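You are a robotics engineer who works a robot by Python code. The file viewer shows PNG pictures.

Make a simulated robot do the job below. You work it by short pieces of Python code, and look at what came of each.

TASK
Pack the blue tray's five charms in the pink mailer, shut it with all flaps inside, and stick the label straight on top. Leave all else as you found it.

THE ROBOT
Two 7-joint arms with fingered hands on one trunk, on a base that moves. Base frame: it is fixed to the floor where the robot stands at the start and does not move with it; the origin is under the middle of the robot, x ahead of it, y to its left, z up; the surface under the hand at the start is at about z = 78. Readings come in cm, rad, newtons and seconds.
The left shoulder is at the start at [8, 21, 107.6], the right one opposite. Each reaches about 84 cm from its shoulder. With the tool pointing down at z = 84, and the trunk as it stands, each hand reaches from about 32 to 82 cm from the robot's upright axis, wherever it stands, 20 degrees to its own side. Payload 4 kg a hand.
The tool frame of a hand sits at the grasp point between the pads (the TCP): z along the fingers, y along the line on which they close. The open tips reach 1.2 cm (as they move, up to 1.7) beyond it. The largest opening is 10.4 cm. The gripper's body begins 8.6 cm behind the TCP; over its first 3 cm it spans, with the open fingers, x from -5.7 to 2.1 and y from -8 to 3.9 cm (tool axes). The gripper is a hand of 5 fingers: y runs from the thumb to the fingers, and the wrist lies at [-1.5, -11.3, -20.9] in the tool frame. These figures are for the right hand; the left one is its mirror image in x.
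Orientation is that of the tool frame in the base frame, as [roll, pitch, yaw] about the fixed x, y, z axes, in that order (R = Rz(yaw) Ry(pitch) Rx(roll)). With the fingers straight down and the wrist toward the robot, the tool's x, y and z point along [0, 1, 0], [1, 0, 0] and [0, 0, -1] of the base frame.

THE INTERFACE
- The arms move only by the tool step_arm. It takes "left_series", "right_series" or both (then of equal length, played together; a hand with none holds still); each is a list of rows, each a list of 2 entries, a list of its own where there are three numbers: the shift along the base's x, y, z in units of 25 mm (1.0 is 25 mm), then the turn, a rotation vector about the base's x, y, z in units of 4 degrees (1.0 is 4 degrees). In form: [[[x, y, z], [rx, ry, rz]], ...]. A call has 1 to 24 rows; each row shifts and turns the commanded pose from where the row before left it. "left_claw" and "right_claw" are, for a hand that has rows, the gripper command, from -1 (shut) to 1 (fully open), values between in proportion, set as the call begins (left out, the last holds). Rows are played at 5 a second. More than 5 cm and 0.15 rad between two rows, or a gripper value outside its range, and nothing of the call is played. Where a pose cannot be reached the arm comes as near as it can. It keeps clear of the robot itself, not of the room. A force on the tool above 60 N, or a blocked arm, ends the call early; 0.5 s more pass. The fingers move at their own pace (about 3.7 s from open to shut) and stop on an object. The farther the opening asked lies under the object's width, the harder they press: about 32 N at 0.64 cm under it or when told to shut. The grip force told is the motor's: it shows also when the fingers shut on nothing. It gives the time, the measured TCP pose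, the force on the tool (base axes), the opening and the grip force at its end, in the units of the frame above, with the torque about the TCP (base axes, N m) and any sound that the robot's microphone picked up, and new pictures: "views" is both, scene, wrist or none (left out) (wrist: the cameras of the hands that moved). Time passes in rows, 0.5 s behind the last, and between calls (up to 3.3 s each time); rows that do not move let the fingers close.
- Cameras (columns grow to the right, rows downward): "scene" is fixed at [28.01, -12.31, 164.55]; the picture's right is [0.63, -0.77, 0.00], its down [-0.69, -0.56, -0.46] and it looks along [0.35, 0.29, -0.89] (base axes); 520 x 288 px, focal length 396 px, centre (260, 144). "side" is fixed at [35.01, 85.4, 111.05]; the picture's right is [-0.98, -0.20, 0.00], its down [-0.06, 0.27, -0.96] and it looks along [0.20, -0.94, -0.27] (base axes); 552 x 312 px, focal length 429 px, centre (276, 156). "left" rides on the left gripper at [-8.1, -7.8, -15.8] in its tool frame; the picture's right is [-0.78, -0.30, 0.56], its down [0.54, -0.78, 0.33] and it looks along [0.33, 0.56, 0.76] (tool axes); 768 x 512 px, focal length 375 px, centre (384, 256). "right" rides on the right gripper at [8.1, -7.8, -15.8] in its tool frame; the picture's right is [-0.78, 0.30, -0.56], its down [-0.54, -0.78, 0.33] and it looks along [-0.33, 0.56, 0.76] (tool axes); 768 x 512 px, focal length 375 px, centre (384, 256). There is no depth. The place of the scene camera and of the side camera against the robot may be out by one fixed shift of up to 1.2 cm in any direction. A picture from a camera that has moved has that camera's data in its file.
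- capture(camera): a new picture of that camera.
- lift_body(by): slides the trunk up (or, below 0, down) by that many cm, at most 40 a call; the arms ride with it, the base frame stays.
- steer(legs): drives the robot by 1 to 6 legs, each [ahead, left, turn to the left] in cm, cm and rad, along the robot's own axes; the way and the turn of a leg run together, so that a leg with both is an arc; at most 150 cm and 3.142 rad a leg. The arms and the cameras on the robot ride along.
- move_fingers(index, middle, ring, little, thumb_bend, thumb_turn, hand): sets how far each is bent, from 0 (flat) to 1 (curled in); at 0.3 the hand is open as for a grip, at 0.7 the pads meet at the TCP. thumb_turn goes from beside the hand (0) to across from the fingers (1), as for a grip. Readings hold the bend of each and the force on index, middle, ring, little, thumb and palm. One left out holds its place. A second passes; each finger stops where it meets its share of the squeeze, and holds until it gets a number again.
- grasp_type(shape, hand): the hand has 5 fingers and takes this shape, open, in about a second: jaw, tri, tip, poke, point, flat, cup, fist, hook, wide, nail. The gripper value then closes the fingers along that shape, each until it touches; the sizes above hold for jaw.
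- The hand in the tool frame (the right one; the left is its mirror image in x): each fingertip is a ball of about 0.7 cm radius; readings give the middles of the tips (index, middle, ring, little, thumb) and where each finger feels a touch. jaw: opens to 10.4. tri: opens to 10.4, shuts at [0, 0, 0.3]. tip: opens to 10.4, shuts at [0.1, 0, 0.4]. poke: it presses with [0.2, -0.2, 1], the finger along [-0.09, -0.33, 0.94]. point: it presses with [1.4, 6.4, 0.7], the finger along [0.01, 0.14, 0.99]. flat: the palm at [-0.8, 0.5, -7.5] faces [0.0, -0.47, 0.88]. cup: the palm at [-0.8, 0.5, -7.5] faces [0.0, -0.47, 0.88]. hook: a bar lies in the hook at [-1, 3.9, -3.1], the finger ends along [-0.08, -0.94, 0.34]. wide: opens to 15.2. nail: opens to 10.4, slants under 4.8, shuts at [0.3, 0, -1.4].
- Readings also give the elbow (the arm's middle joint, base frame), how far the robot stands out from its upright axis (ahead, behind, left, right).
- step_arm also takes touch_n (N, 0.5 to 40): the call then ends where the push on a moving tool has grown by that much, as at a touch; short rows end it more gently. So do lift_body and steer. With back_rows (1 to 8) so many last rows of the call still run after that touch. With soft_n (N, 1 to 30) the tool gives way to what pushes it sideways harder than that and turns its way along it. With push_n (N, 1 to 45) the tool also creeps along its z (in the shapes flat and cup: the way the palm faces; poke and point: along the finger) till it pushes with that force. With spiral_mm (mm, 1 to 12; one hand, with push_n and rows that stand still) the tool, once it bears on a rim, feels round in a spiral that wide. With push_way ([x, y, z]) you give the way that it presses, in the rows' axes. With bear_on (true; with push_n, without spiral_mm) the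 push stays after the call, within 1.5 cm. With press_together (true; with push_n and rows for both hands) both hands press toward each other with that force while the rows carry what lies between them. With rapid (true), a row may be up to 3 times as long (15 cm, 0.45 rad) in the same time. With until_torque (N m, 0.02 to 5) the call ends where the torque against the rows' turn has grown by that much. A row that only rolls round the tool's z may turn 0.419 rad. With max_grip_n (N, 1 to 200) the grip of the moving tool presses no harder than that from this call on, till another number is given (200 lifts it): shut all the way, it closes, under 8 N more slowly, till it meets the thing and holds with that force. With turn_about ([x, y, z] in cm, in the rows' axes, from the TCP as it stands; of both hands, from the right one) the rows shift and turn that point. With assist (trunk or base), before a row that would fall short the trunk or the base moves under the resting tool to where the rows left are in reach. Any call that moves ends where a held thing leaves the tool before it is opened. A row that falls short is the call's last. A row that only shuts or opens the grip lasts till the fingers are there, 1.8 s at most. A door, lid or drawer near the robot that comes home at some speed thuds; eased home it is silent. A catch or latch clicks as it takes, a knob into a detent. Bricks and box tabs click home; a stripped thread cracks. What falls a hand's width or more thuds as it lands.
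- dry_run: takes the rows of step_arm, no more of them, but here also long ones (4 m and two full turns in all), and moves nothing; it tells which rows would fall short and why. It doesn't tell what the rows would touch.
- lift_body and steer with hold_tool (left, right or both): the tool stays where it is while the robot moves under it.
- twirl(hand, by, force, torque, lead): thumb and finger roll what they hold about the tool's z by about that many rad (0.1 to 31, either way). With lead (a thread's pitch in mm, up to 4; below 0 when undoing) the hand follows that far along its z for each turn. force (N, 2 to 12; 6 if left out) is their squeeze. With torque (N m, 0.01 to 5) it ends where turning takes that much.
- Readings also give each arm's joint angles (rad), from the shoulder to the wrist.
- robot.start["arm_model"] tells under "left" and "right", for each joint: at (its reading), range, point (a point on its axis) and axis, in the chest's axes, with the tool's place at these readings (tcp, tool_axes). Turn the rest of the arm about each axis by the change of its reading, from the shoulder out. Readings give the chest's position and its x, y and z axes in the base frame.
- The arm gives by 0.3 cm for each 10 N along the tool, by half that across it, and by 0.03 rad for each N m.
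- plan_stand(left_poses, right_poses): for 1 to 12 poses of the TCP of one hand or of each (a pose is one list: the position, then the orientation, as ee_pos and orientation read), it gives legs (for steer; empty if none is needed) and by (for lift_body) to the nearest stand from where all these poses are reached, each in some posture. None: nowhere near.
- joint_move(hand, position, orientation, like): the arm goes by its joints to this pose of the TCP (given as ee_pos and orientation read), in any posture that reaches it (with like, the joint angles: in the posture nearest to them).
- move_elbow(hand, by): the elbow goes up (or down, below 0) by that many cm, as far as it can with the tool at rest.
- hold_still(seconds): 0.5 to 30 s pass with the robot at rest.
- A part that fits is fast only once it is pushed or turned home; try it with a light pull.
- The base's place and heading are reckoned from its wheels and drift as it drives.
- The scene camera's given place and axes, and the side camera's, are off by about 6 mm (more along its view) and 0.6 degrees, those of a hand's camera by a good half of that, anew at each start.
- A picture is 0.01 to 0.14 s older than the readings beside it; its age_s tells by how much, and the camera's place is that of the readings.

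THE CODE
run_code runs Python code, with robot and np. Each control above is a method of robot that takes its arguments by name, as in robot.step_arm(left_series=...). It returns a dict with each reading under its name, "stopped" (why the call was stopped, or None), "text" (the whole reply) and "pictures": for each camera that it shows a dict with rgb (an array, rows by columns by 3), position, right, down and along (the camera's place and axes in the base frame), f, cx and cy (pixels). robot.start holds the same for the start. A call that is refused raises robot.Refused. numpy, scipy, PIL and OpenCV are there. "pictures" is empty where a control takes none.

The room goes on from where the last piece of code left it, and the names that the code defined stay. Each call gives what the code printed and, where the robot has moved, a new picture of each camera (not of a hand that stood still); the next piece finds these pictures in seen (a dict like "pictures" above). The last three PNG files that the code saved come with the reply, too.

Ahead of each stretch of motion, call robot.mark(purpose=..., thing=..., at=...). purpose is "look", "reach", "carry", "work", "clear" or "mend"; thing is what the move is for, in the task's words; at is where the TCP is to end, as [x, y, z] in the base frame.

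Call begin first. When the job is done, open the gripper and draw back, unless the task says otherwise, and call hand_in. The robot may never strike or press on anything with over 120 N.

Request:
begin()

```text
The code runs in /workdir/runs/start0.
t: 0.0
left_ee_pos: [42.86, 39.59, 100.11]
left_orientation: [-3.14, 0.003, 1.571]
left_wrist_force: [-0.3, 0.1, -0.3]
left_moment: [-0.01, -0.02, -0.02]
left_finger_gap: 10.36
left_finger_force: 0.0
left_shape: jaw
left_bend: [0.3, 0.3, 0.3, 0.3, 0.3, 0.97]
left_finger forces: [0.1, 0.1, 0.0, 0.1, 0.1, 0.0]
left_fingertips: [[-0.61, 5.76, 0.24], [1.12, 5.96, 0.4], [2.8, 5.98, 0.07], [4.26, 5.7, -1.87], [-0.04, -5.87, 0.16]]
left_joint angles: [1.136, 1.173, -0.497, 1.829, 1.051, -2.014, 0.119]
left_elbow: [18.57, 45.63, 94.32]
right_ee_pos: [50.97, -9.2, 96.93]
right_orientation: [3.141, 0.0, 1.57]
right_wrist_force: [0.1, 0.7, -0.3]
right_moment: [0.0, -0.01, 0.05]
right_finger_gap: 10.36
right_finger_force: 0.1
right_shape: jaw
right_bend: [0.3, 0.3, 0.3, 0.3, 0.3, 0.97]
right_finger forces: [0.1, 0.0, 0.1, 0.0, 0.0, 0.0]
right_fingertips: [[0.71, 5.74, 0.34], [-1.15, 5.87, 0.44], [-2.86, 5.9, 0.03], [-4.34, 5.72, -1.91], [0.03, -5.94, 0.2]]
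right_joint angles: [-0.653, 1.042, 0.421, 1.787, -0.607, -2.014, -0.173]
right_elbow: [27.42, -5.3, 90.65]
trunk travel left (down, up): [-45.1, 38.9]
robot x, y, heading: [-0.08, 0.11, -0.002]
stands out: [58.5, 27.0, 52.6, 29.9]
chest position: [0.25, 0.12, 107.63]
chest axes: [[1.0, 0.0, -0.0024], [0.0, 1.0, -0.0015], [0.0024, 0.0015, 1.0]]
at 0 s; pictures: scene, right, left, side
```

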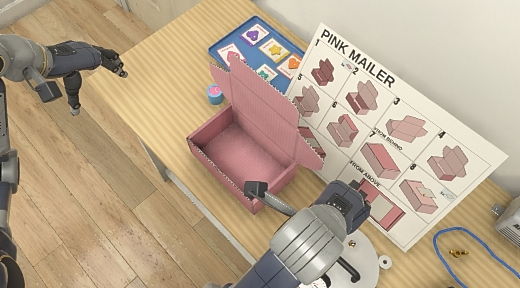

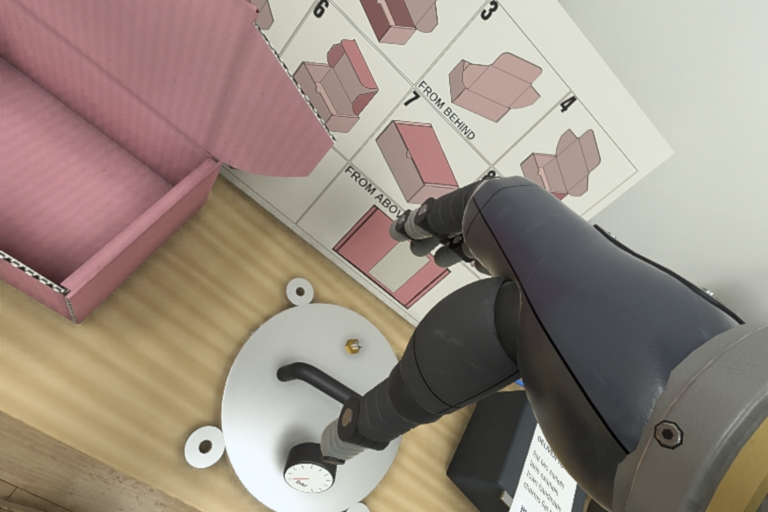

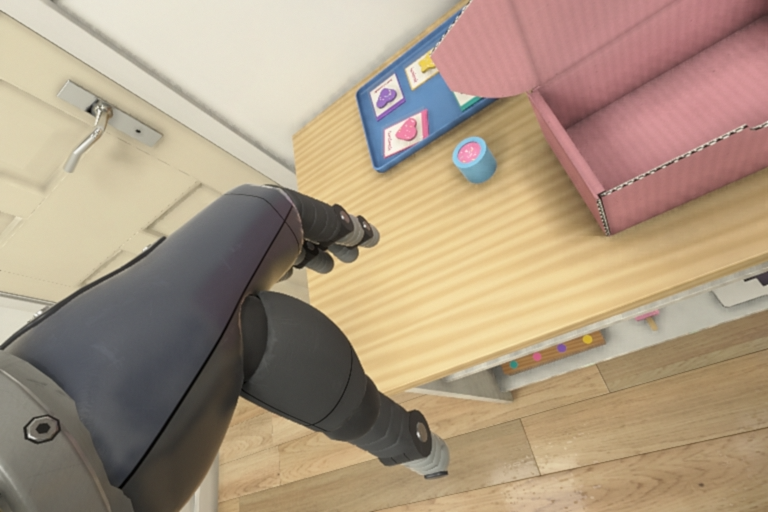

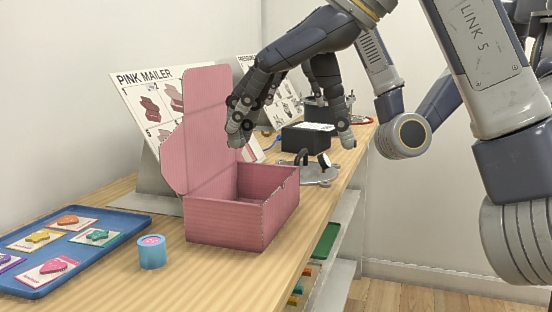

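```python
import numpy as np, cv2, os
from PIL import Image
print(robot.start.keys())
P=robot.start['pictures']
for k,v in P.items():
    print(k,{a:(b if a!='rgb' else b.shape) for a,b in v.items()})
def up(pic,name,box=None,s=3):
    im=pic['rgb'] if isinstance(pic,dict) else pic
    if box: im=im[box[1]:box[3],box[0]:box[2]]
    Image.fromarray(np.asarray(im,dtype=np.uint8)).resize((int(im.shape[1]*s),int(im.shape[0]*s)),Image.LANCZOS).save(name)
up(P['scene'],'a.png',None,3)
up(P['scene'],'b.png',(280,10,520,260),5)
up(P['side'],'c.png',None,3)
print(robot.start['arm_model'])
print([m for m in dir(robot) if not m.startswith('_')])
```

```text
dict_keys(['stopped', 'text', 't', 'left_ee_pos', 'left_orientation', 'left_wrist_force', 'left_moment', 'left_finger_gap', 'left_finger_force', 'left_shape', 'left_bend', 'left_finger forces', 'left_fingertips', 'left_joint angles', 'left_elbow', 'right_ee_pos', 'right_orientation', 'right_wrist_force', 'right_moment', 'right_finger_gap', 'right_finger_force', 'right_shape', 'right_bend', 'right_finger forces', 'right_fingertips', 'right_joint angles', 'right_elbow', 'trunk travel left (down, up)', 'robot x, y, heading', 'stands out', 'chest position', 'chest axes', 'pictures', 'arm_model'])
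scene {'position': array([ 28.01, -12.31, 164.55]), 'right': array([ 0.6343, -0.7731,  0.    ]), 'down': array([-0.6872, -0.5637, -0.4583]), 'along': array([ 0.3543,  0.2907, -0.8888]), 'f': 395.6, 'cx': 260.0, 'cy': 144.0, 'age_s': 0.017, 'rgb': (288, 520, 3)}
right {'position': array([ 43.1 ,  -1.03, 112.73]), 'right': array([ 0.2962, -0.7757,  0.5573]), 'down': array([-0.7772, -0.5349, -0.3313]), 'along': array([ 0.5551, -0.335 , -0.7613]), 'f': 374.7, 'cx': 384.0, 'cy': 256.0, 'age_s': 0.043, 'rgb': (512, 768, 3)}
left {'position': array([ 34.87,  31.5 , 115.84]), 'right': array([-0.2978, -0.776 , -0.5559]), 'down': array([-0.7776,  0.535 , -0.3303]), 'along': array([ 0.5537,  0.3339, -0.7628]), 'f': 374.7, 'cx': 384.0, 'cy': 256.0, 'age_s': 0.03, 'rgb': (512, 768, 3)}
side {'position': array([ 35.01,  85.4 , 111.05]), 'right': array([-0.9788, -0.205 ,  0.    ]), 'down': array([-0.0556,  0.2652, -0.9626]), 'along': array([ 0.1974, -0.9421, -0.271 ]), 'f': 428.6, 'cx': 276.0, 'cy': 156.0, 'age_s': 0.021, 'rgb': (312, 552, 3)}
{'left': {'at': [1.13673, 1.17321, -0.49655, 1.82841, 1.05121, -2.01341, 0.11956], 'range': [[-1.8675, 1.8675], [-1.15192, 2.16421], [-2.56563, 2.56563], [0.03491, 2.56563], [-2.86234, 2.86234], [-2.00713, 2.00713], [-3.00197, 3.00197]], 'point': [[7.72, 20.83, 7.06], [7.74, 20.84, 0.06], [11.24, 28.38, -3.41], [18.25, 45.74, -13.12], [21.58, 43.02, -4.3], [30.88, 40.78, 13.72], [35.11, 40.79, 8.14]], 'axis': [[-0.0024, -0.0015, 1.0], [0.9073, -0.4206, 0.0016], [-0.3887, -0.8371, 0.385], [0.7211, -0.5365, -0.4383], [-0.4555, 0.1095, -0.8835], [-0.095, -0.9927, -0.0741], [-0.6048, -0.0015, 0.7964]], 'slides': [False, False, False, False, False, False, False], 'tcp': [42.3, 39.32, -7.17], 'tool_axes': [[0.0, 1.0, 0.0019], [1.0, 0.0, 0.0037], [0.0037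, 0.0019, -1.0]]}, 'right': {'at': [-0.65275, 1.04179, 0.41993, 1.78704, -0.6079, -2.01324, -0.17226], 'range': [[-1.8675, 1.8675], [-1.15192, 2.16421], [-2.56563, 2.56563], [0.03491, 2.56563], [-2.86234, 2.86234], [-2.00713, 2.00713], [-3.00197, 3.00197]], 'point': [[7.72, -21.17, 7.0], [7.74, -21.16, 0.0], [13.92, -16.43, -4.52], [27.13, -5.31, -16.65], [29.84, -7.82, -7.57], [39.03, -11.02, 10.37], [43.26, -11.01, 4.79]], 'axis': [[0.0024, 0.0015, -1.0], [0.6074, -0.7944, 0.0003], [0.687, 0.5251, -0.5023], [0.392, -0.8498, -0.3523], [0.4502, -0.1568, 0.8791], [-0.1366, -0.985, -0.1058], [0.6047, 0.0017, -0.7964]], 'slides': [False, False, False, False, False, False, False], 'tcp': [50.45, -9.48, -10.51], 'tool_axes': [[0.0, 1.0, 0.0021], [1.0, 0.0, 0.0036], [0.0036, 0.0021, -1.0]]}}
['Refused', 'start']
at 0 s; pictures: a.png, b.png, c.png
```

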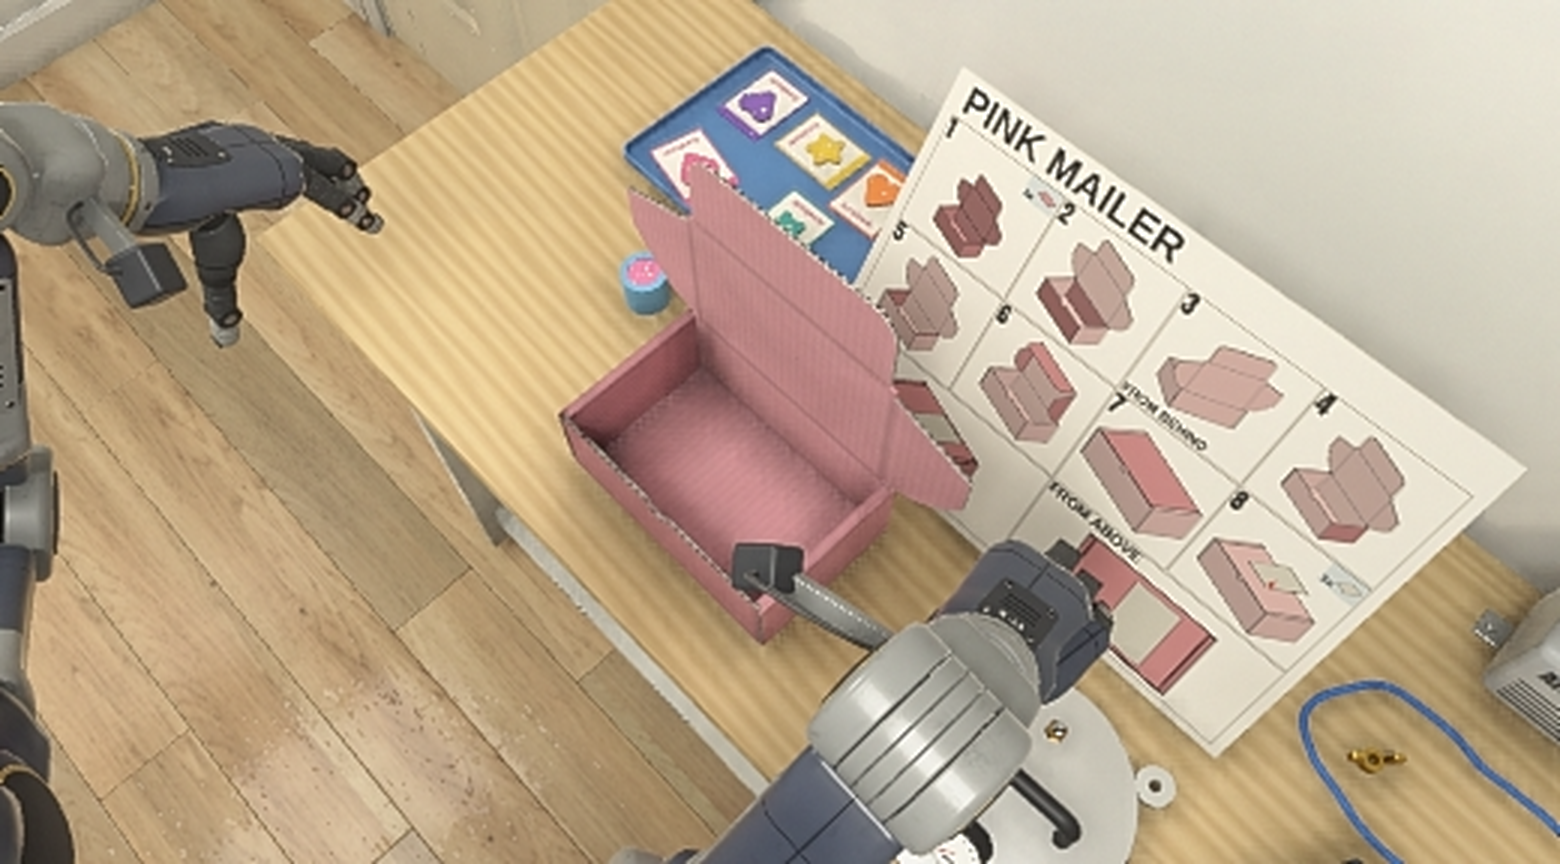

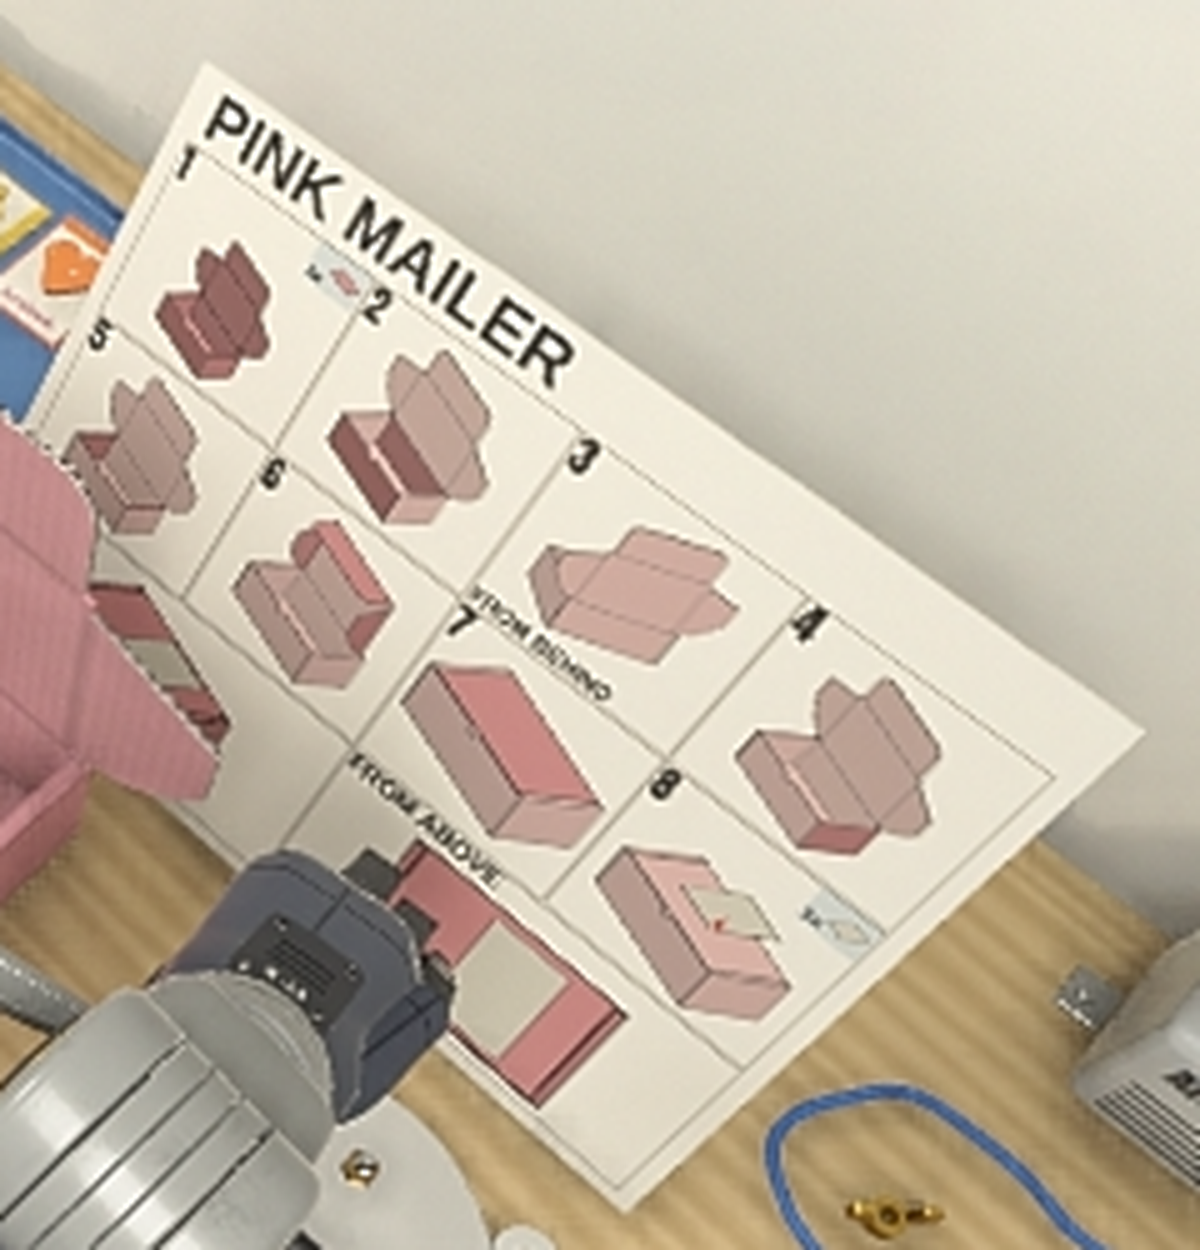

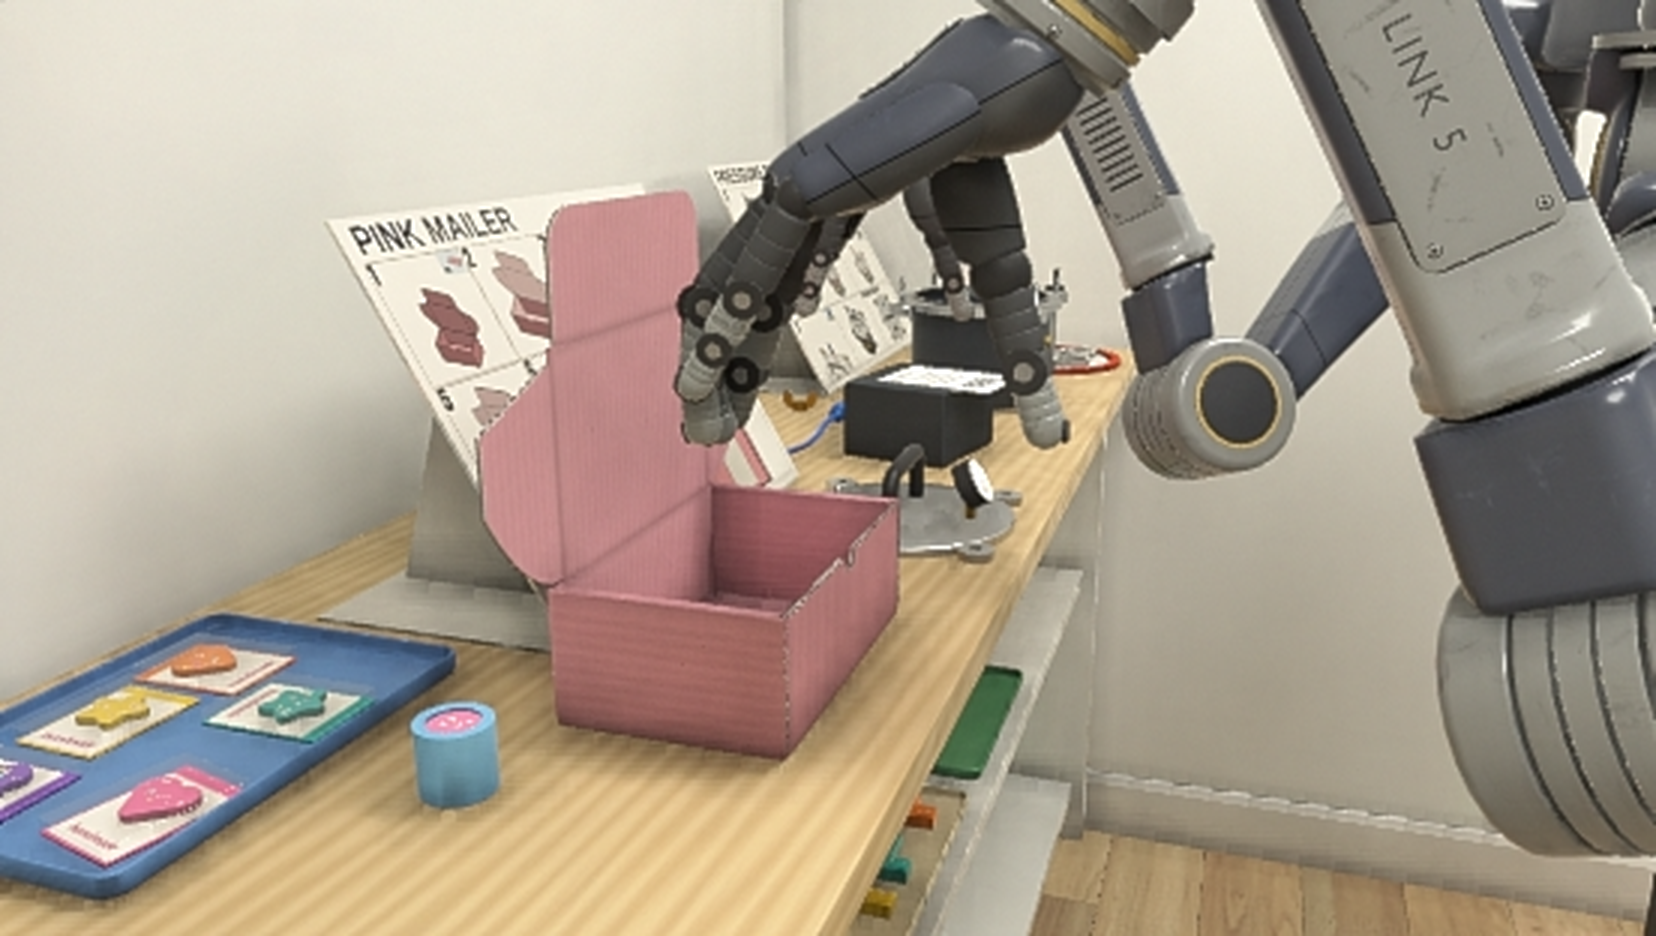

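```python
up(P['right'],'a.png',None,2)
up(P['left'],'b.png',(340,0,768,260),4)
up(P['side'],'c.png',(230,40,400,200),8)
```

```text
at 0 s; pictures: a.png, b.png, c.png
```

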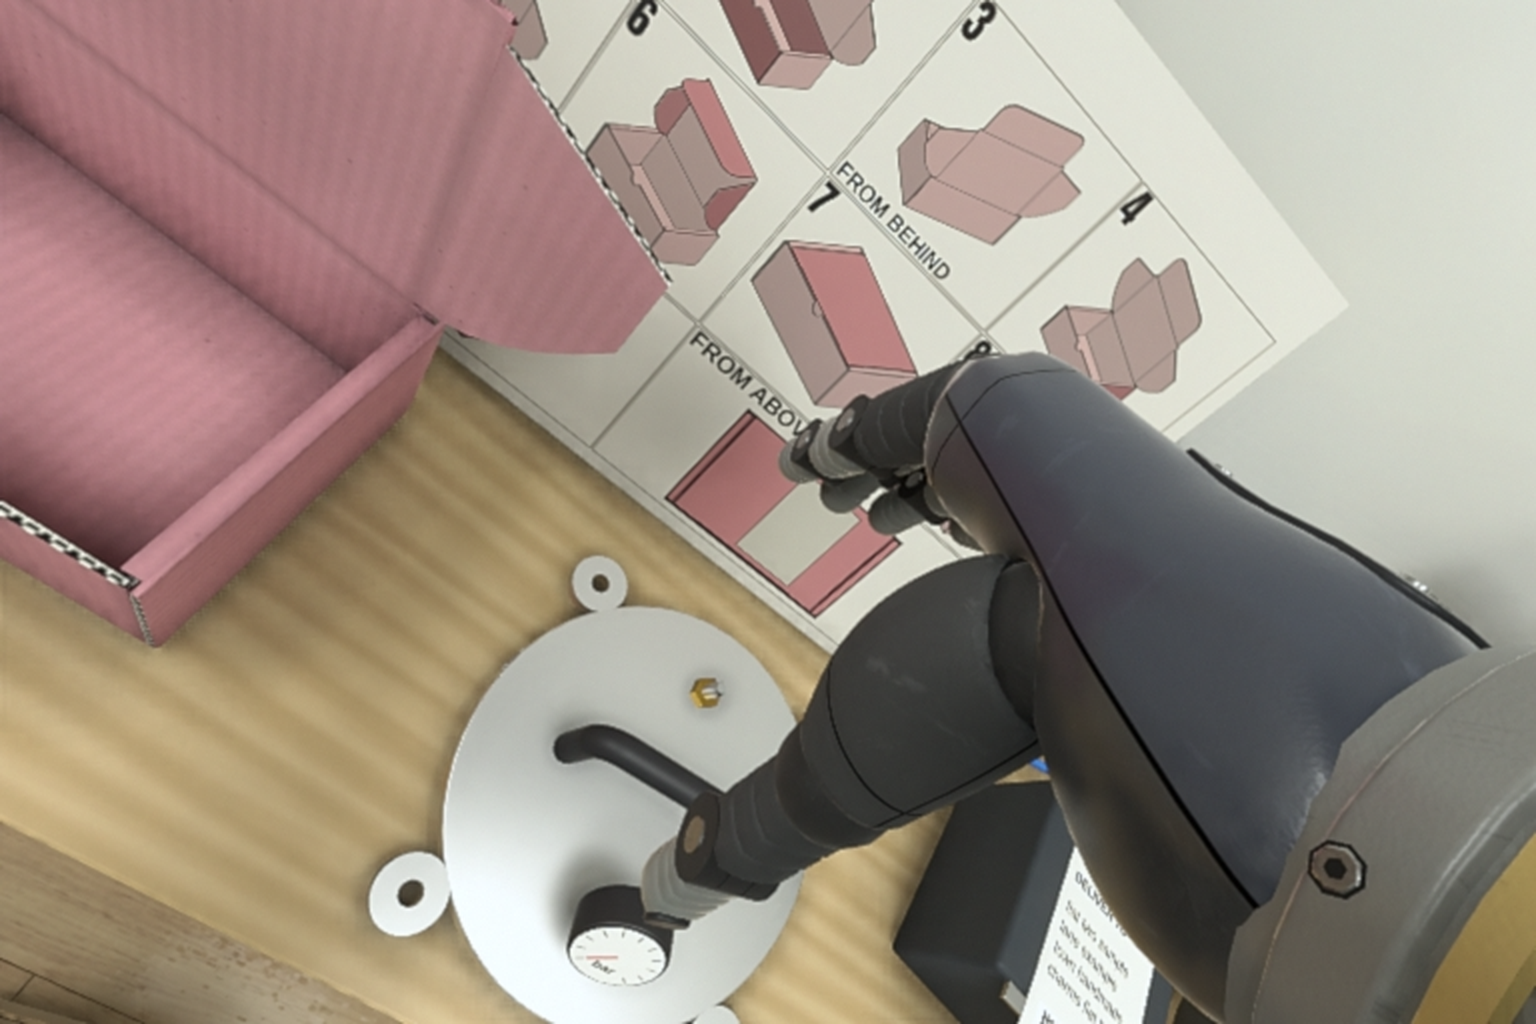

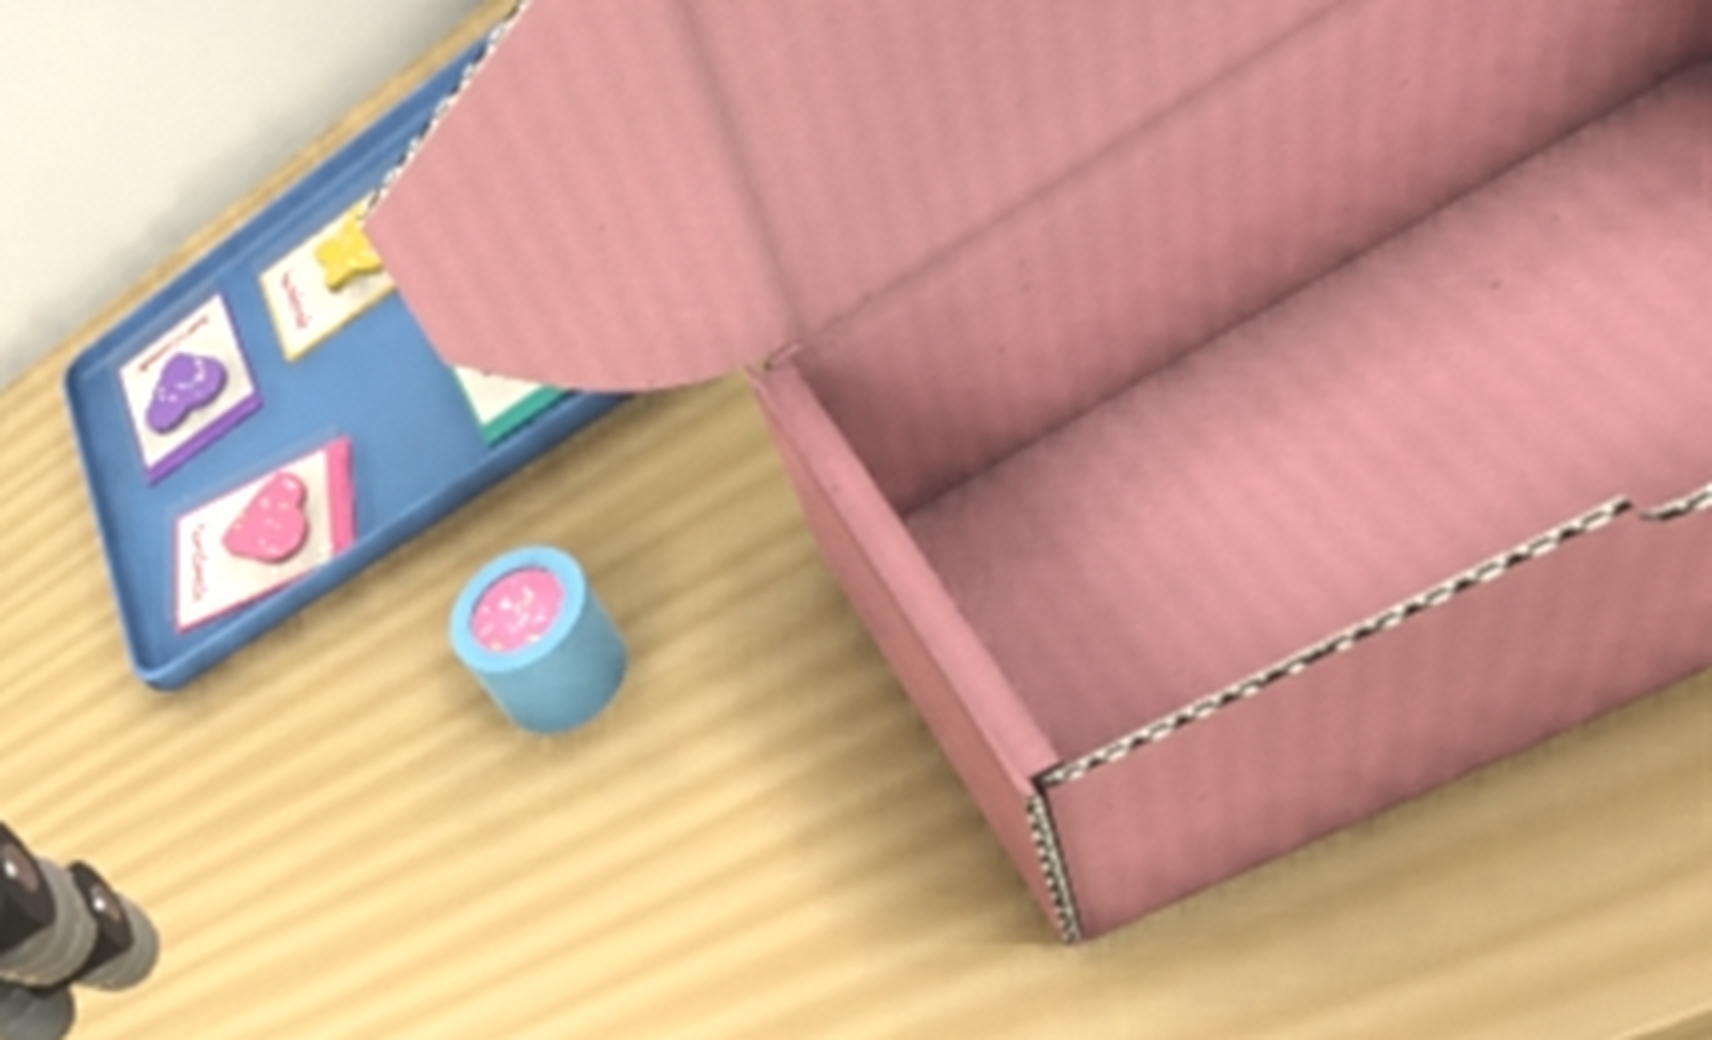

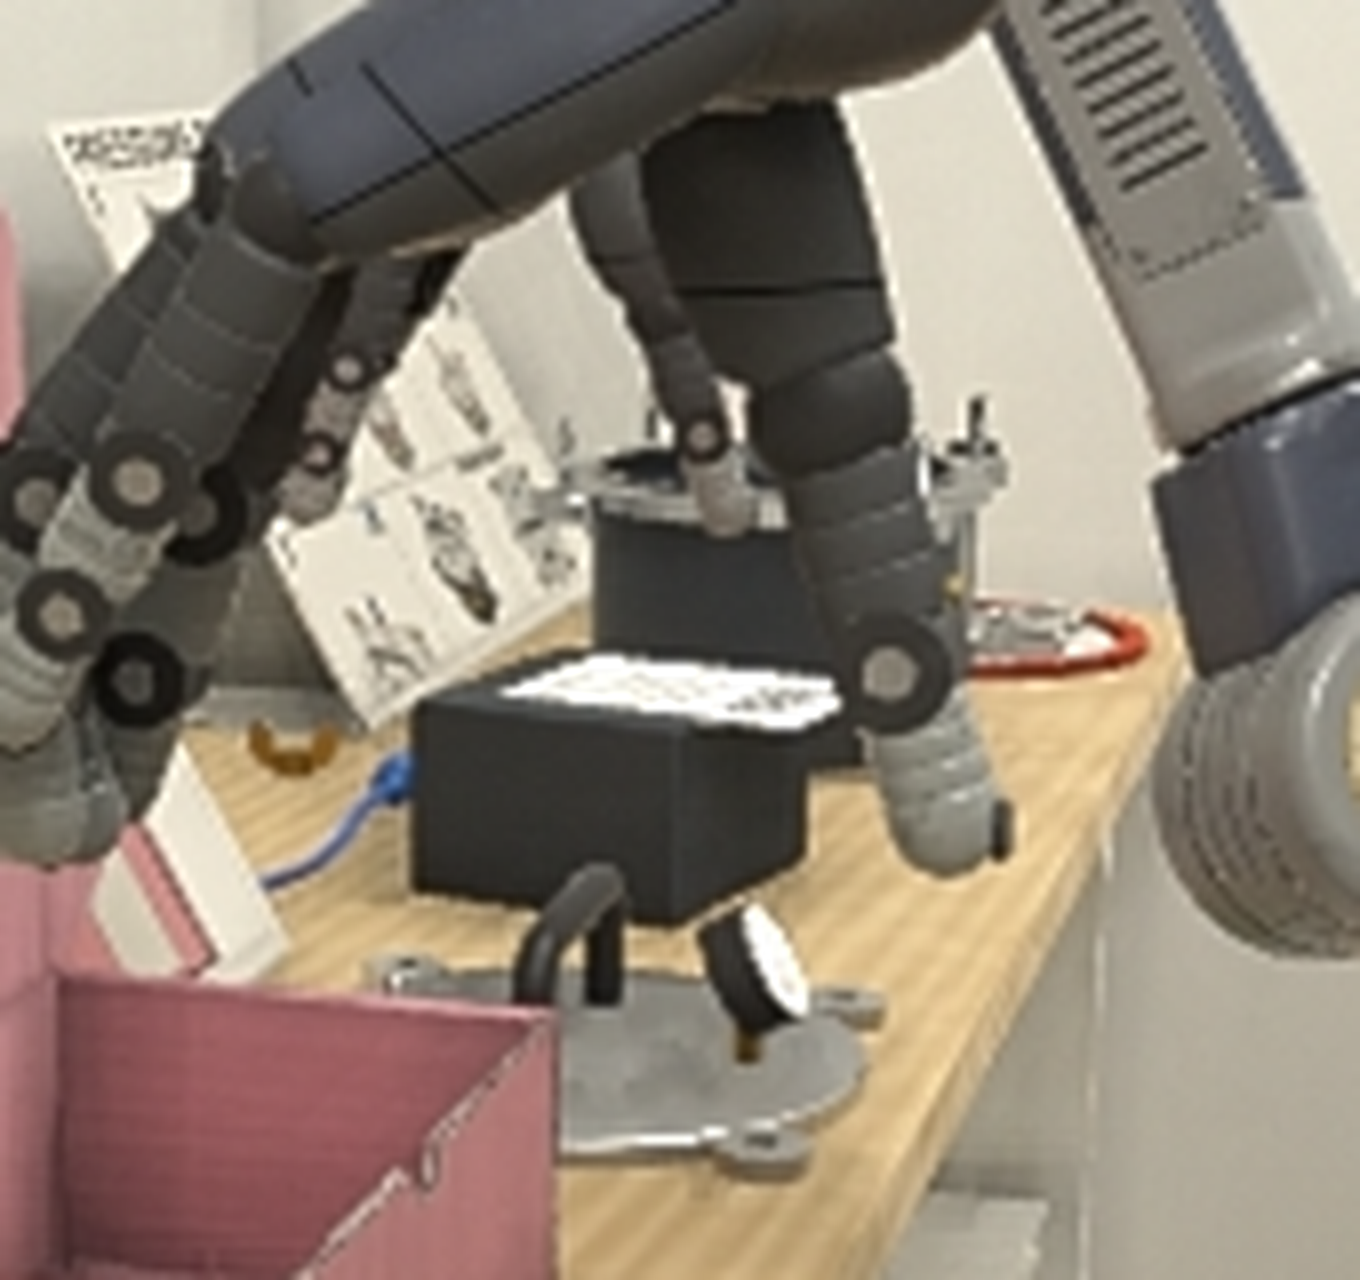

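```python
from scipy.spatial.transform import Rotation as Rot
np.set_printoptions(precision=2,suppress=True,linewidth=160)
def ray(p,u,v):
    d=p['along']+p['right']*(u-p['cx'])/p['f']+p['down']*(v-p['cy'])/p['f']
    return np.array(p['position'],float),d/np.linalg.norm(d)
def onz(p,u,v,z):
    o,d=ray(p,u,v); return o+d*(z-o[2])/d[2]
def proj(p,X):
    X=np.asarray(X,float)-p['position']; z=X@p['along']
    return np.stack([p['cx']+p['f']*(X@p['right'])/z,p['cy']+p['f']*(X@p['down'])/z],-1)
def tri(obs):
    A=np.zeros((3,3));b=np.zeros(3)
    for p,u,v in obs:
        o,d=ray(p,u,v);M=np.eye(3)-np.outer(d,d);A+=M;b+=M@o
    X=np.linalg.solve(A,b)
    return X,[np.round(proj(p,X)-[u,v],1) for p,u,v in obs]
S,L,R_,D=P['scene'],P['left'],P['right'],P['side']
s=lambda u,v:(S,u/3,v/3); d=lambda u,v:(D,u/3,v/3); l=lambda u,v:(L,340+u/4,v/4); r=lambda u,v:(R_,u/2,v/2)
pts={
'FLtop':[s(560,415),d(783,617),l(1037,783)],
'FLbot':[d(785,757),l(1075,941)],
'BLtop':[s(693,312),d(552,592),l(752,372)],
'FRtop':[s(758,603),d(897,499),r(133,590)],
'FRbot':[s(762,642),d(897,608),r(155,645)],
'BRtop':[s(893,490),r(443,325)],
'LflapUp':[s(630,187),d(481,432),l(362,228)],
'LflapLo':[s(634,228),d(485,518),l(445,362)],
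'RflapUp':[s(972,480),r(668,288)],
'RflapLo':[s(962,511),r(617,352)],
'lidTL':[s(691,216),d(551,347)],
'lidTR':[s(893,382),r(512,42)],
'cup':[s(645,272),d(455,721),l(517,608)],
}
for k,o in pts.items(): print(k,*tri(o))
for k,o in {'pink':[s(700,170),d(163,797),l(268,518)],'purple':[s(757,105),l(185,392)],'yellow':[s(825,149),d(113,708)],'orange':[s(882,187),d(203,659)],'green':[s(790,226),d(293,704)]}.items(): print(k,*tri(o))
```

```text
FLtop [49.63 26.35 86.35] [array([1., 2.]), array([ 0.5, -1.7]), array([-8.2,  2. ])]
FLbot [49.72 25.82 77.85] [array([0.6, 0.3]), array([-0.7, -0.9])]
BLtop [62.88 24.88 86.06] [array([0.7, 1.9]), array([ 0. , -1.4]), array([-5.1,  1.9])]
FRtop [47.62  5.26 86.26] [array([1.8, 3.6]), array([-2.3, -0.7]), array([-15.9,  -4.5])]
FRbot [47.55  5.04 78.48] [array([1.4, 2.6]), array([-2.3, -0.6]), array([-11.2,  -0.9])]
BRtop [59.64  3.01 88.51] [array([1.4, 1.9]), array([-4.8, -6.2])]
LflapUp [63.41 30.52 96.15] [array([0.9, 2.7]), array([ 0. , -0.5]), array([-7.1, -0.3])]
LflapLo [63.34 30.55 91.87] [array([1.3, 1.2]), array([ 1.2, -0.6]), array([-5.2,  1.8])]
RflapUp [59.8  -2.13 96.68] [array([1.2, 2.7]), array([-3.9, -9.3])]
RflapLo [59.04 -2.26 93.72] [array([0.7, 1.8]), array([-2.1, -5.8])]
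lidTL [62.72 24.13 99.22] [array([-0.4,  1.4]), array([-1.7, -1. ])]
lidTR [62.    5.21 97.92] [array([3.9, 2.7]), array([-14.7, -14.8])]
cup [65.04 32.43 81.93] [array([0.9, 2.5]), array([-0.3, -1.5]), array([-5.3,  1.2])]
pink [77.86 37.69 79.15] [array([0.9, 2.1]), array([-0.5, -1.4]), array([-3.6,  1.3])]
purple [86.29 38.02 79.95] [array([0.7, 2.8]), array([-5. , -1.1])]
yellow [86.76 30.65 79.52] [array([-0.3,  1.2]), array([-2. , -1.1])]
orange [86.39 23.88 79.56] [array([-0.5,  1.7]), array([-2.4, -1.4])]
green [77.93 27.69 79.29] [array([-0.5,  1.8]), array([-2.7, -1.4])]
at 0 s; pictures: none, as the robot has not moved
```

```python
def RM(o): return Rot.from_euler('xyz',o).as_matrix()
def tips(st,h): return np.array(st[h+'_ee_pos'])+np.array(st[h+'_fingertips'])@RM(st[h+'_orientation']).T
def avgcap(cam,n=4):
    ims=[]
    for i in range(n):
        rr=robot.capture(camera=cam); p=rr['pictures'][cam]; ims.append(p['rgb'].astype(float))
    p=dict(p); p['rgb']=np.mean(ims,0).round().astype(np.uint8); return p
def view(pic,name,box=None,s=3,pts=None,lines=None,grid=0,rad=None):
    im=pic['rgb']; 
    if box is None: box=(0,0,im.shape[1],im.shape[0])
    im=np.ascontiguousarray(im[box[1]:box[3],box[0]:box[2]])
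    im=cv2.resize(im,None,fx=s,fy=s,interpolation=cv2.INTER_CUBIC)
    f=lambda X: tuple(int(round(a)) for a in (proj(pic,X)-box[:2])*s)
    if pts is not None:
        for X in pts:
            cv2.drawMarker(im,f(X),(0,255,0),cv2.MARKER_CROSS,10,1)
            if rad: cv2.circle(im,f(X),int(abs(rad*pic['f']*s/((np.array(X)-pic['position'])@pic['along']))),(0,255,0),1)
    if lines is not None:
        for ln in lines:
            for a,b in zip(ln[:-1],ln[1:]): cv2.line(im,f(a),f(b),(0,255,255),1,cv2.LINE_AA)
    Image.fromarray(im).save(name)
st=robot.start
T=np.vstack([tips(st,'left'),tips(st,'right')])
view(D,'a.png',(200,60,380,170),8,T,rad=0.7)
view(S,'b.png',(20,20,160,130),8,T[:5],rad=0.7)
a=[]
view(L,'c1.png',(260,180,480,500),3,T[:5],rad=0.7);view(R_,'c2.png',(290,180,510,500),3,T[5:],rad=0.7)
Image.fromarray(np.hstack([np.array(Image.open('c1.png')),np.array(Image.open('c2.png'))])).save('c.png'); os.remove('c1.png');os.remove('c2.png')
```

```text
at 0 s; pictures: a.png, b.png, c.png
```

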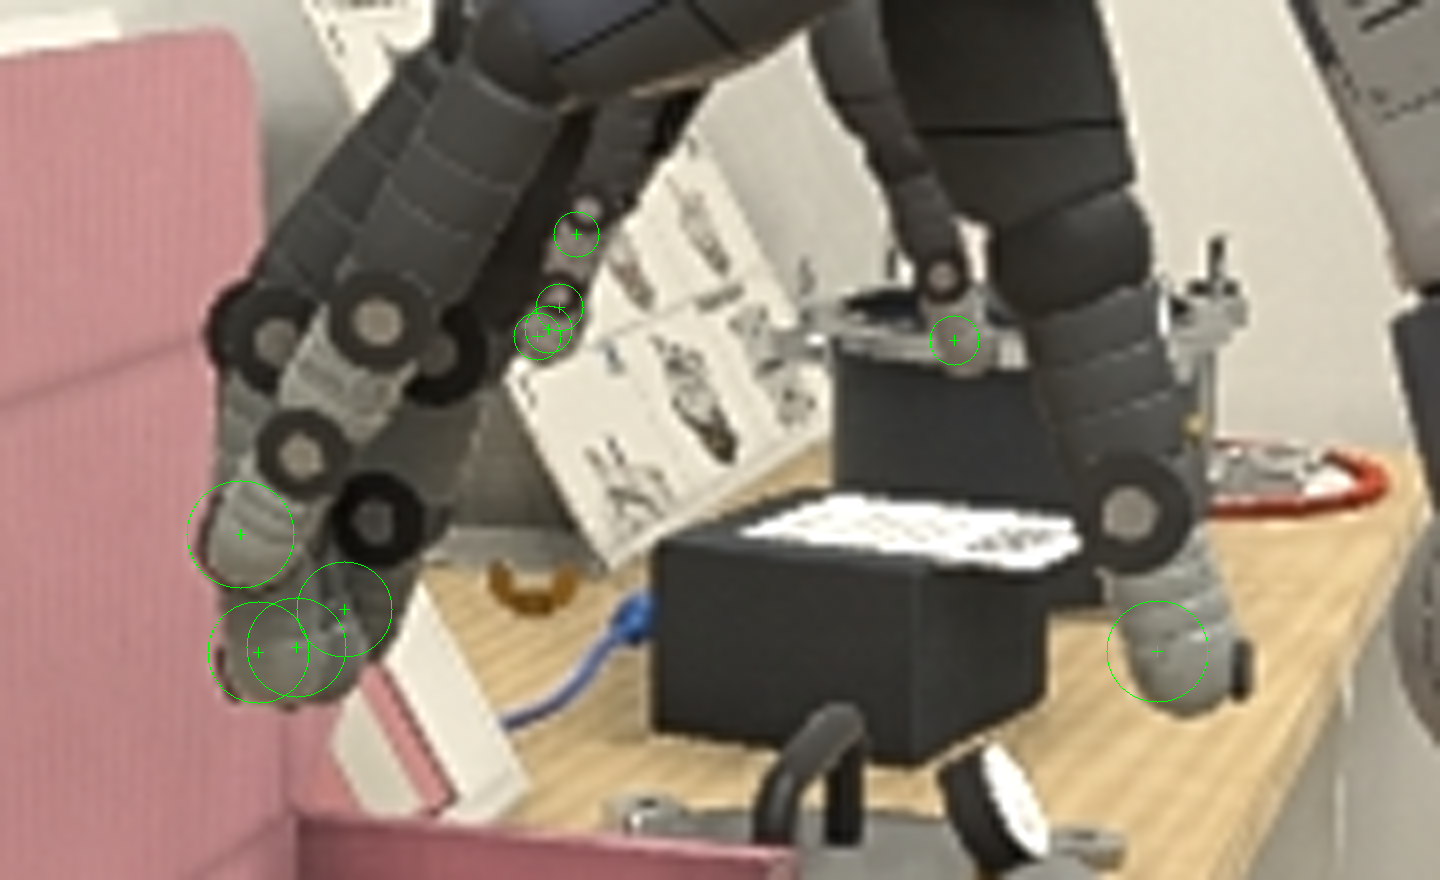

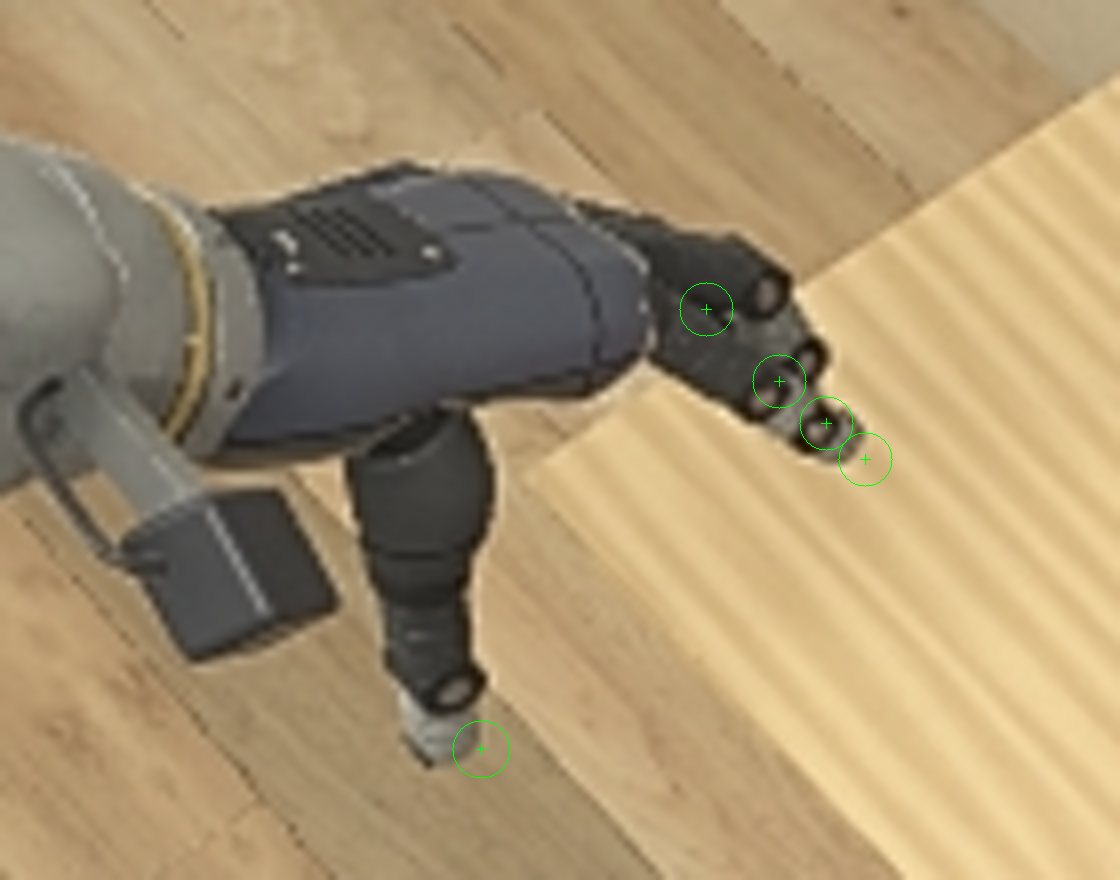

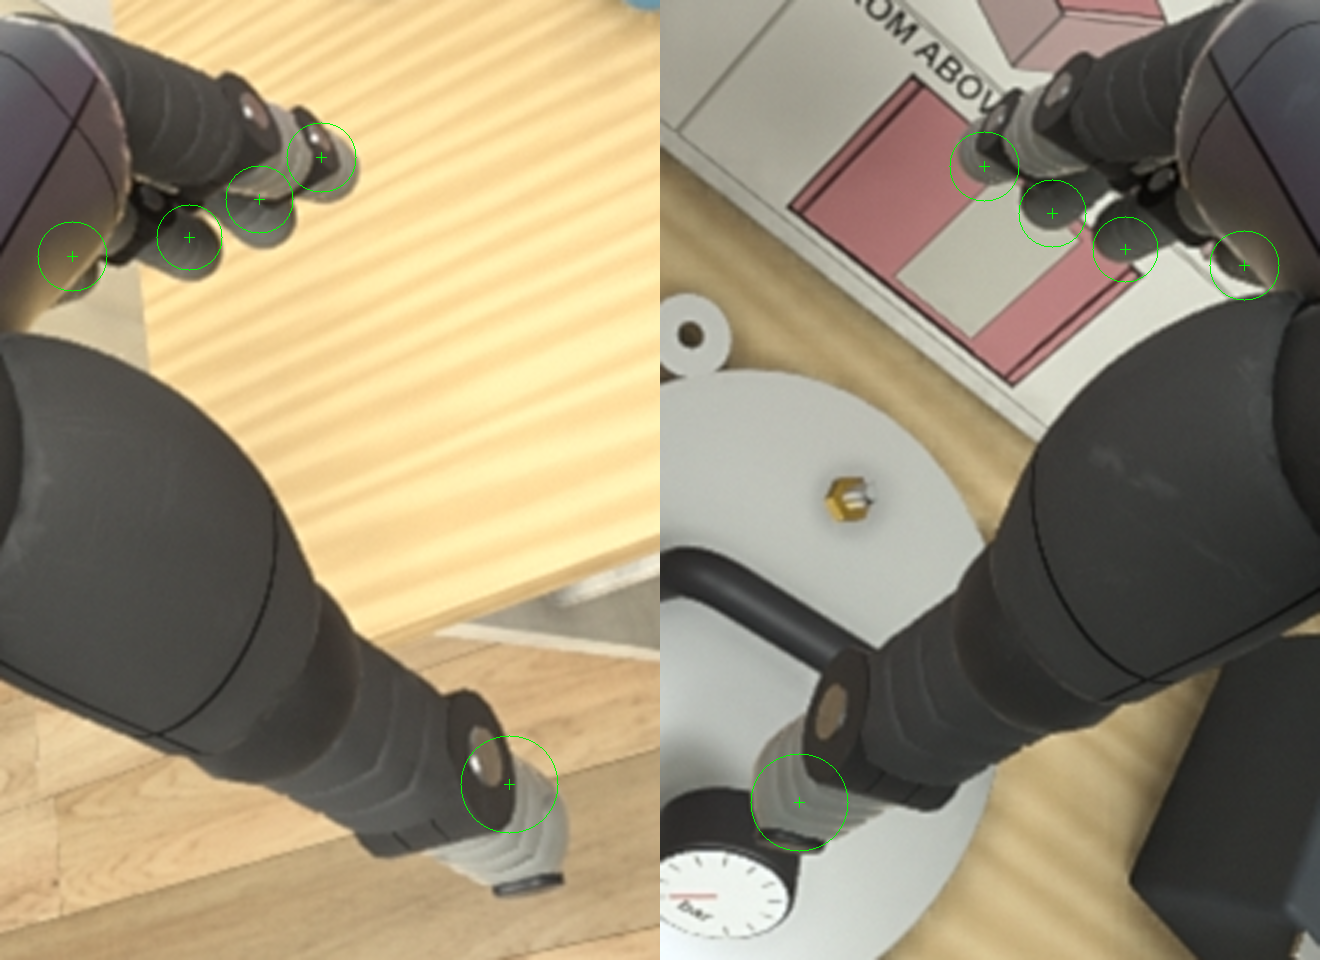

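```python
from scipy.optimize import least_squares
for k in P: P[k]['name']=k
CAM=['scene','side','left','right']
corr={k:np.zeros(6) for k in CAM}
def fix(p,c=None,name=None):
    name=name or p['name']
    if 'raw' in p: p=p['raw']
    c=corr[name] if c is None else c
    B=np.stack([p['right'],p['down'],p['along']],1)
    B2=B@Rot.from_rotvec(c[3:]).as_matrix()
    q=dict(p);q.update(position=p['position']+B@c[:3],right=B2[:,0],down=B2[:,1],along=B2[:,2],raw=p,name=name);return q
pts.update({
'sheetTR':[s(1525,468),r(1349,303),d(642,185)],
'sheetTL':[s(963,67),d(327,219)],
'ear':[s(1156,787),r(600,583),(D,230+405/8,40+967/8)],
'nut':[s(1057,731),r(708,693)],
'trayFL':[s(627,152),l(150,677),d(113,880)],
})
TL=tips(st,'left');TR=tips(st,'right')
known=[(D,200+1180/8,60+665/8,TL[4]),(D,200+960/8,60+350/8,TR[4]),(D,200+268/8,60+658/8,TL[2]),(D,200+250/8,60+540/8,TL[3]),
(S,20+447/8,20+735/8,TL[4]),(S,20+835/8,20+437/8,TL[0]),
(L,260+326/3,180+168/3,TL[0]),(L,260+263/3,180+215/3,TL[1]),(L,260+190/3,180+249/3,TL[2]),(L,260+519/3,180+828/3,TL[4]),
(R_,290+332/3,180+151/3,TR[0]),(R_,290+393/3,180+196/3,TR[1]),(R_,290+465/3,180+230/3,TR[2]),(R_,290+142/3,180+783/3,TR[4])]
zfix={'FLbot':78,'FRbot':78}
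def BA(verbose=True):
    names=list(pts)
    X0=np.concatenate([np.concatenate([corr[k] for k in CAM])]+[tri([(fix(p),u,v) for p,u,v in pts[n]])[0] for n in names])
    def res(x):
        c={k:x[6*i:6*i+6] for i,k in enumerate(CAM)};out=[];cache={}
        def F(p):
            if id(p) not in cache: cache[id(p)]=fix(p,c[p['name']])
            return cache[id(p)]
        for k in CAM:
            fx=k in('scene','side')
            out+=list(c[k][:3]/(0.8 if fx else 0.3))+list(c[k][3:]/(0.009 if fx else 0.006))
        for p,u,v,X in known: out+=list((proj(F(p),X)-[u,v])/(1 if p['name'] in('scene','side') else 2.5))
        for i,n in enumerate(names):
            X=x[24+3*i:27+3*i]
            for p,u,v in pts[n]: out+=list((proj(F(p),X)-[u,v])/(0.6 if p['name'] in('scene','side') else 1.0))
            if n in zfix: out.append((X[2]-zfix[n])/0.3)
        return np.array(out)
    so=least_squares(res,X0,loss='soft_l1')
    for i,k in enumerate(CAM): corr[k]=so.x[6*i:6*i+6]; print(k,corr[k][:3],np.degrees(corr[k][3:]))
    W={n:so.x[24+3*i:27+3*i] for i,n in enumerate(names)}
    if verbose:
        for n in names: print(n,W[n],[tuple(np.round(proj(fix(p),W[n])-[u,v],1).tolist()) for p,u,v in pts[n]])
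        print([tuple(np.round(proj(fix(p),X)-[u,v],1).tolist()) for p,u,v,X in known])
    return W
W=BA()
```

```text
scene [ 1.12  0.61 -0.46] [-0.16 -0.12  0.41]
side [-0.05 -0.08  0.39] [ 0.02 -0.16  0.02]
left [-0.11 -0.32  0.22] [ 0.07 -0.   -0.05]
right [-0.06 -0.11 -0.1 ] [-1.02  0.06  0.22]
FLtop [50.05 25.73 85.97] [(0.7, -0.2), (0.3, -0.1), (-0.2, 0.3)]
FLbot [50.02 25.79 78.05] [(0.2, 0.1), (-0.1, -0.3)]
BLtop [63.36 24.3  85.73] [(-0.0, -0.7), (-0.1, -0.1), (0.8, 0.4)]
FRtop [47.58  4.57 86.05] [(0.1, 1.7), (-0.0, -0.0), (-0.1, -0.4)]
FRbot [47.51  4.44 78.25] [(-0.2, 0.5), (-0.1, 0.1), (0.1, -0.2)]
BRtop [60.47  2.6  86.45] [(-0.0, -0.1), (0.0, 0.1)]
LflapUp [63.83 29.98 95.91] [(-0.6, 0.3), (0.1, 0.8), (-0.4, -2.1)]
LflapLo [63.85 30.05 91.66] [(0.2, -1.7), (0.5, 0.4), (-0.1, -0.2)]
RflapUp [60.52 -2.86 95.26] [(0.2, 0.5), (-0.1, -0.4)]
RflapLo [60.05 -2.9  91.68] [(-0.1, -0.6), (0.1, 0.4)]
lidTL [63.12 23.05 98.95] [(-0.1, 0.2), (-0.1, -0.1)]
lidTR [62.68  4.36 97.  ] [(3.7, 0.6), (-0.4, -0.3)]
cup [65.48 31.86 81.58] [(0.1, 0.4), (-0.1, -0.2), (-0.1, 0.3)]
sheetTR [ 76.28 -27.82 104.53] [(0.0, -0.2), (-0.4, 0.5), (-0.0, -1.2)]
sheetTL [ 81.25  13.9  104.46] [(0.0, -0.3), (0.2, 0.2)]
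ear [ 57.11 -23.77  78.27] [(-0.5, -0.9), (107.6, 72.1), (-0.5, 0.7)]
nut [ 55.49 -16.32  79.38] [(-0.2, 0.3), (0.2, -0.4)]
trayFL [75.66 43.69 78.81] [(0.0, 0.2), (0.3, 0.6), (-0.2, -0.2)]
[(-0.6, -1.0), (0.8, -1.0), (0.0, 0.1), (0.0, 0.0), (0.3, -1.0), (-0.7, -0.0), (-0.1, 2.0), (0.0, 0.4), (0.8, 1.7), (-0.1, -3.7), (-2.3, 0.1), (-0.1, 0.6), (0.4, 1.3), (1.3, -0.6)]
at 0 s; pictures: none, as the robot has not moved
```

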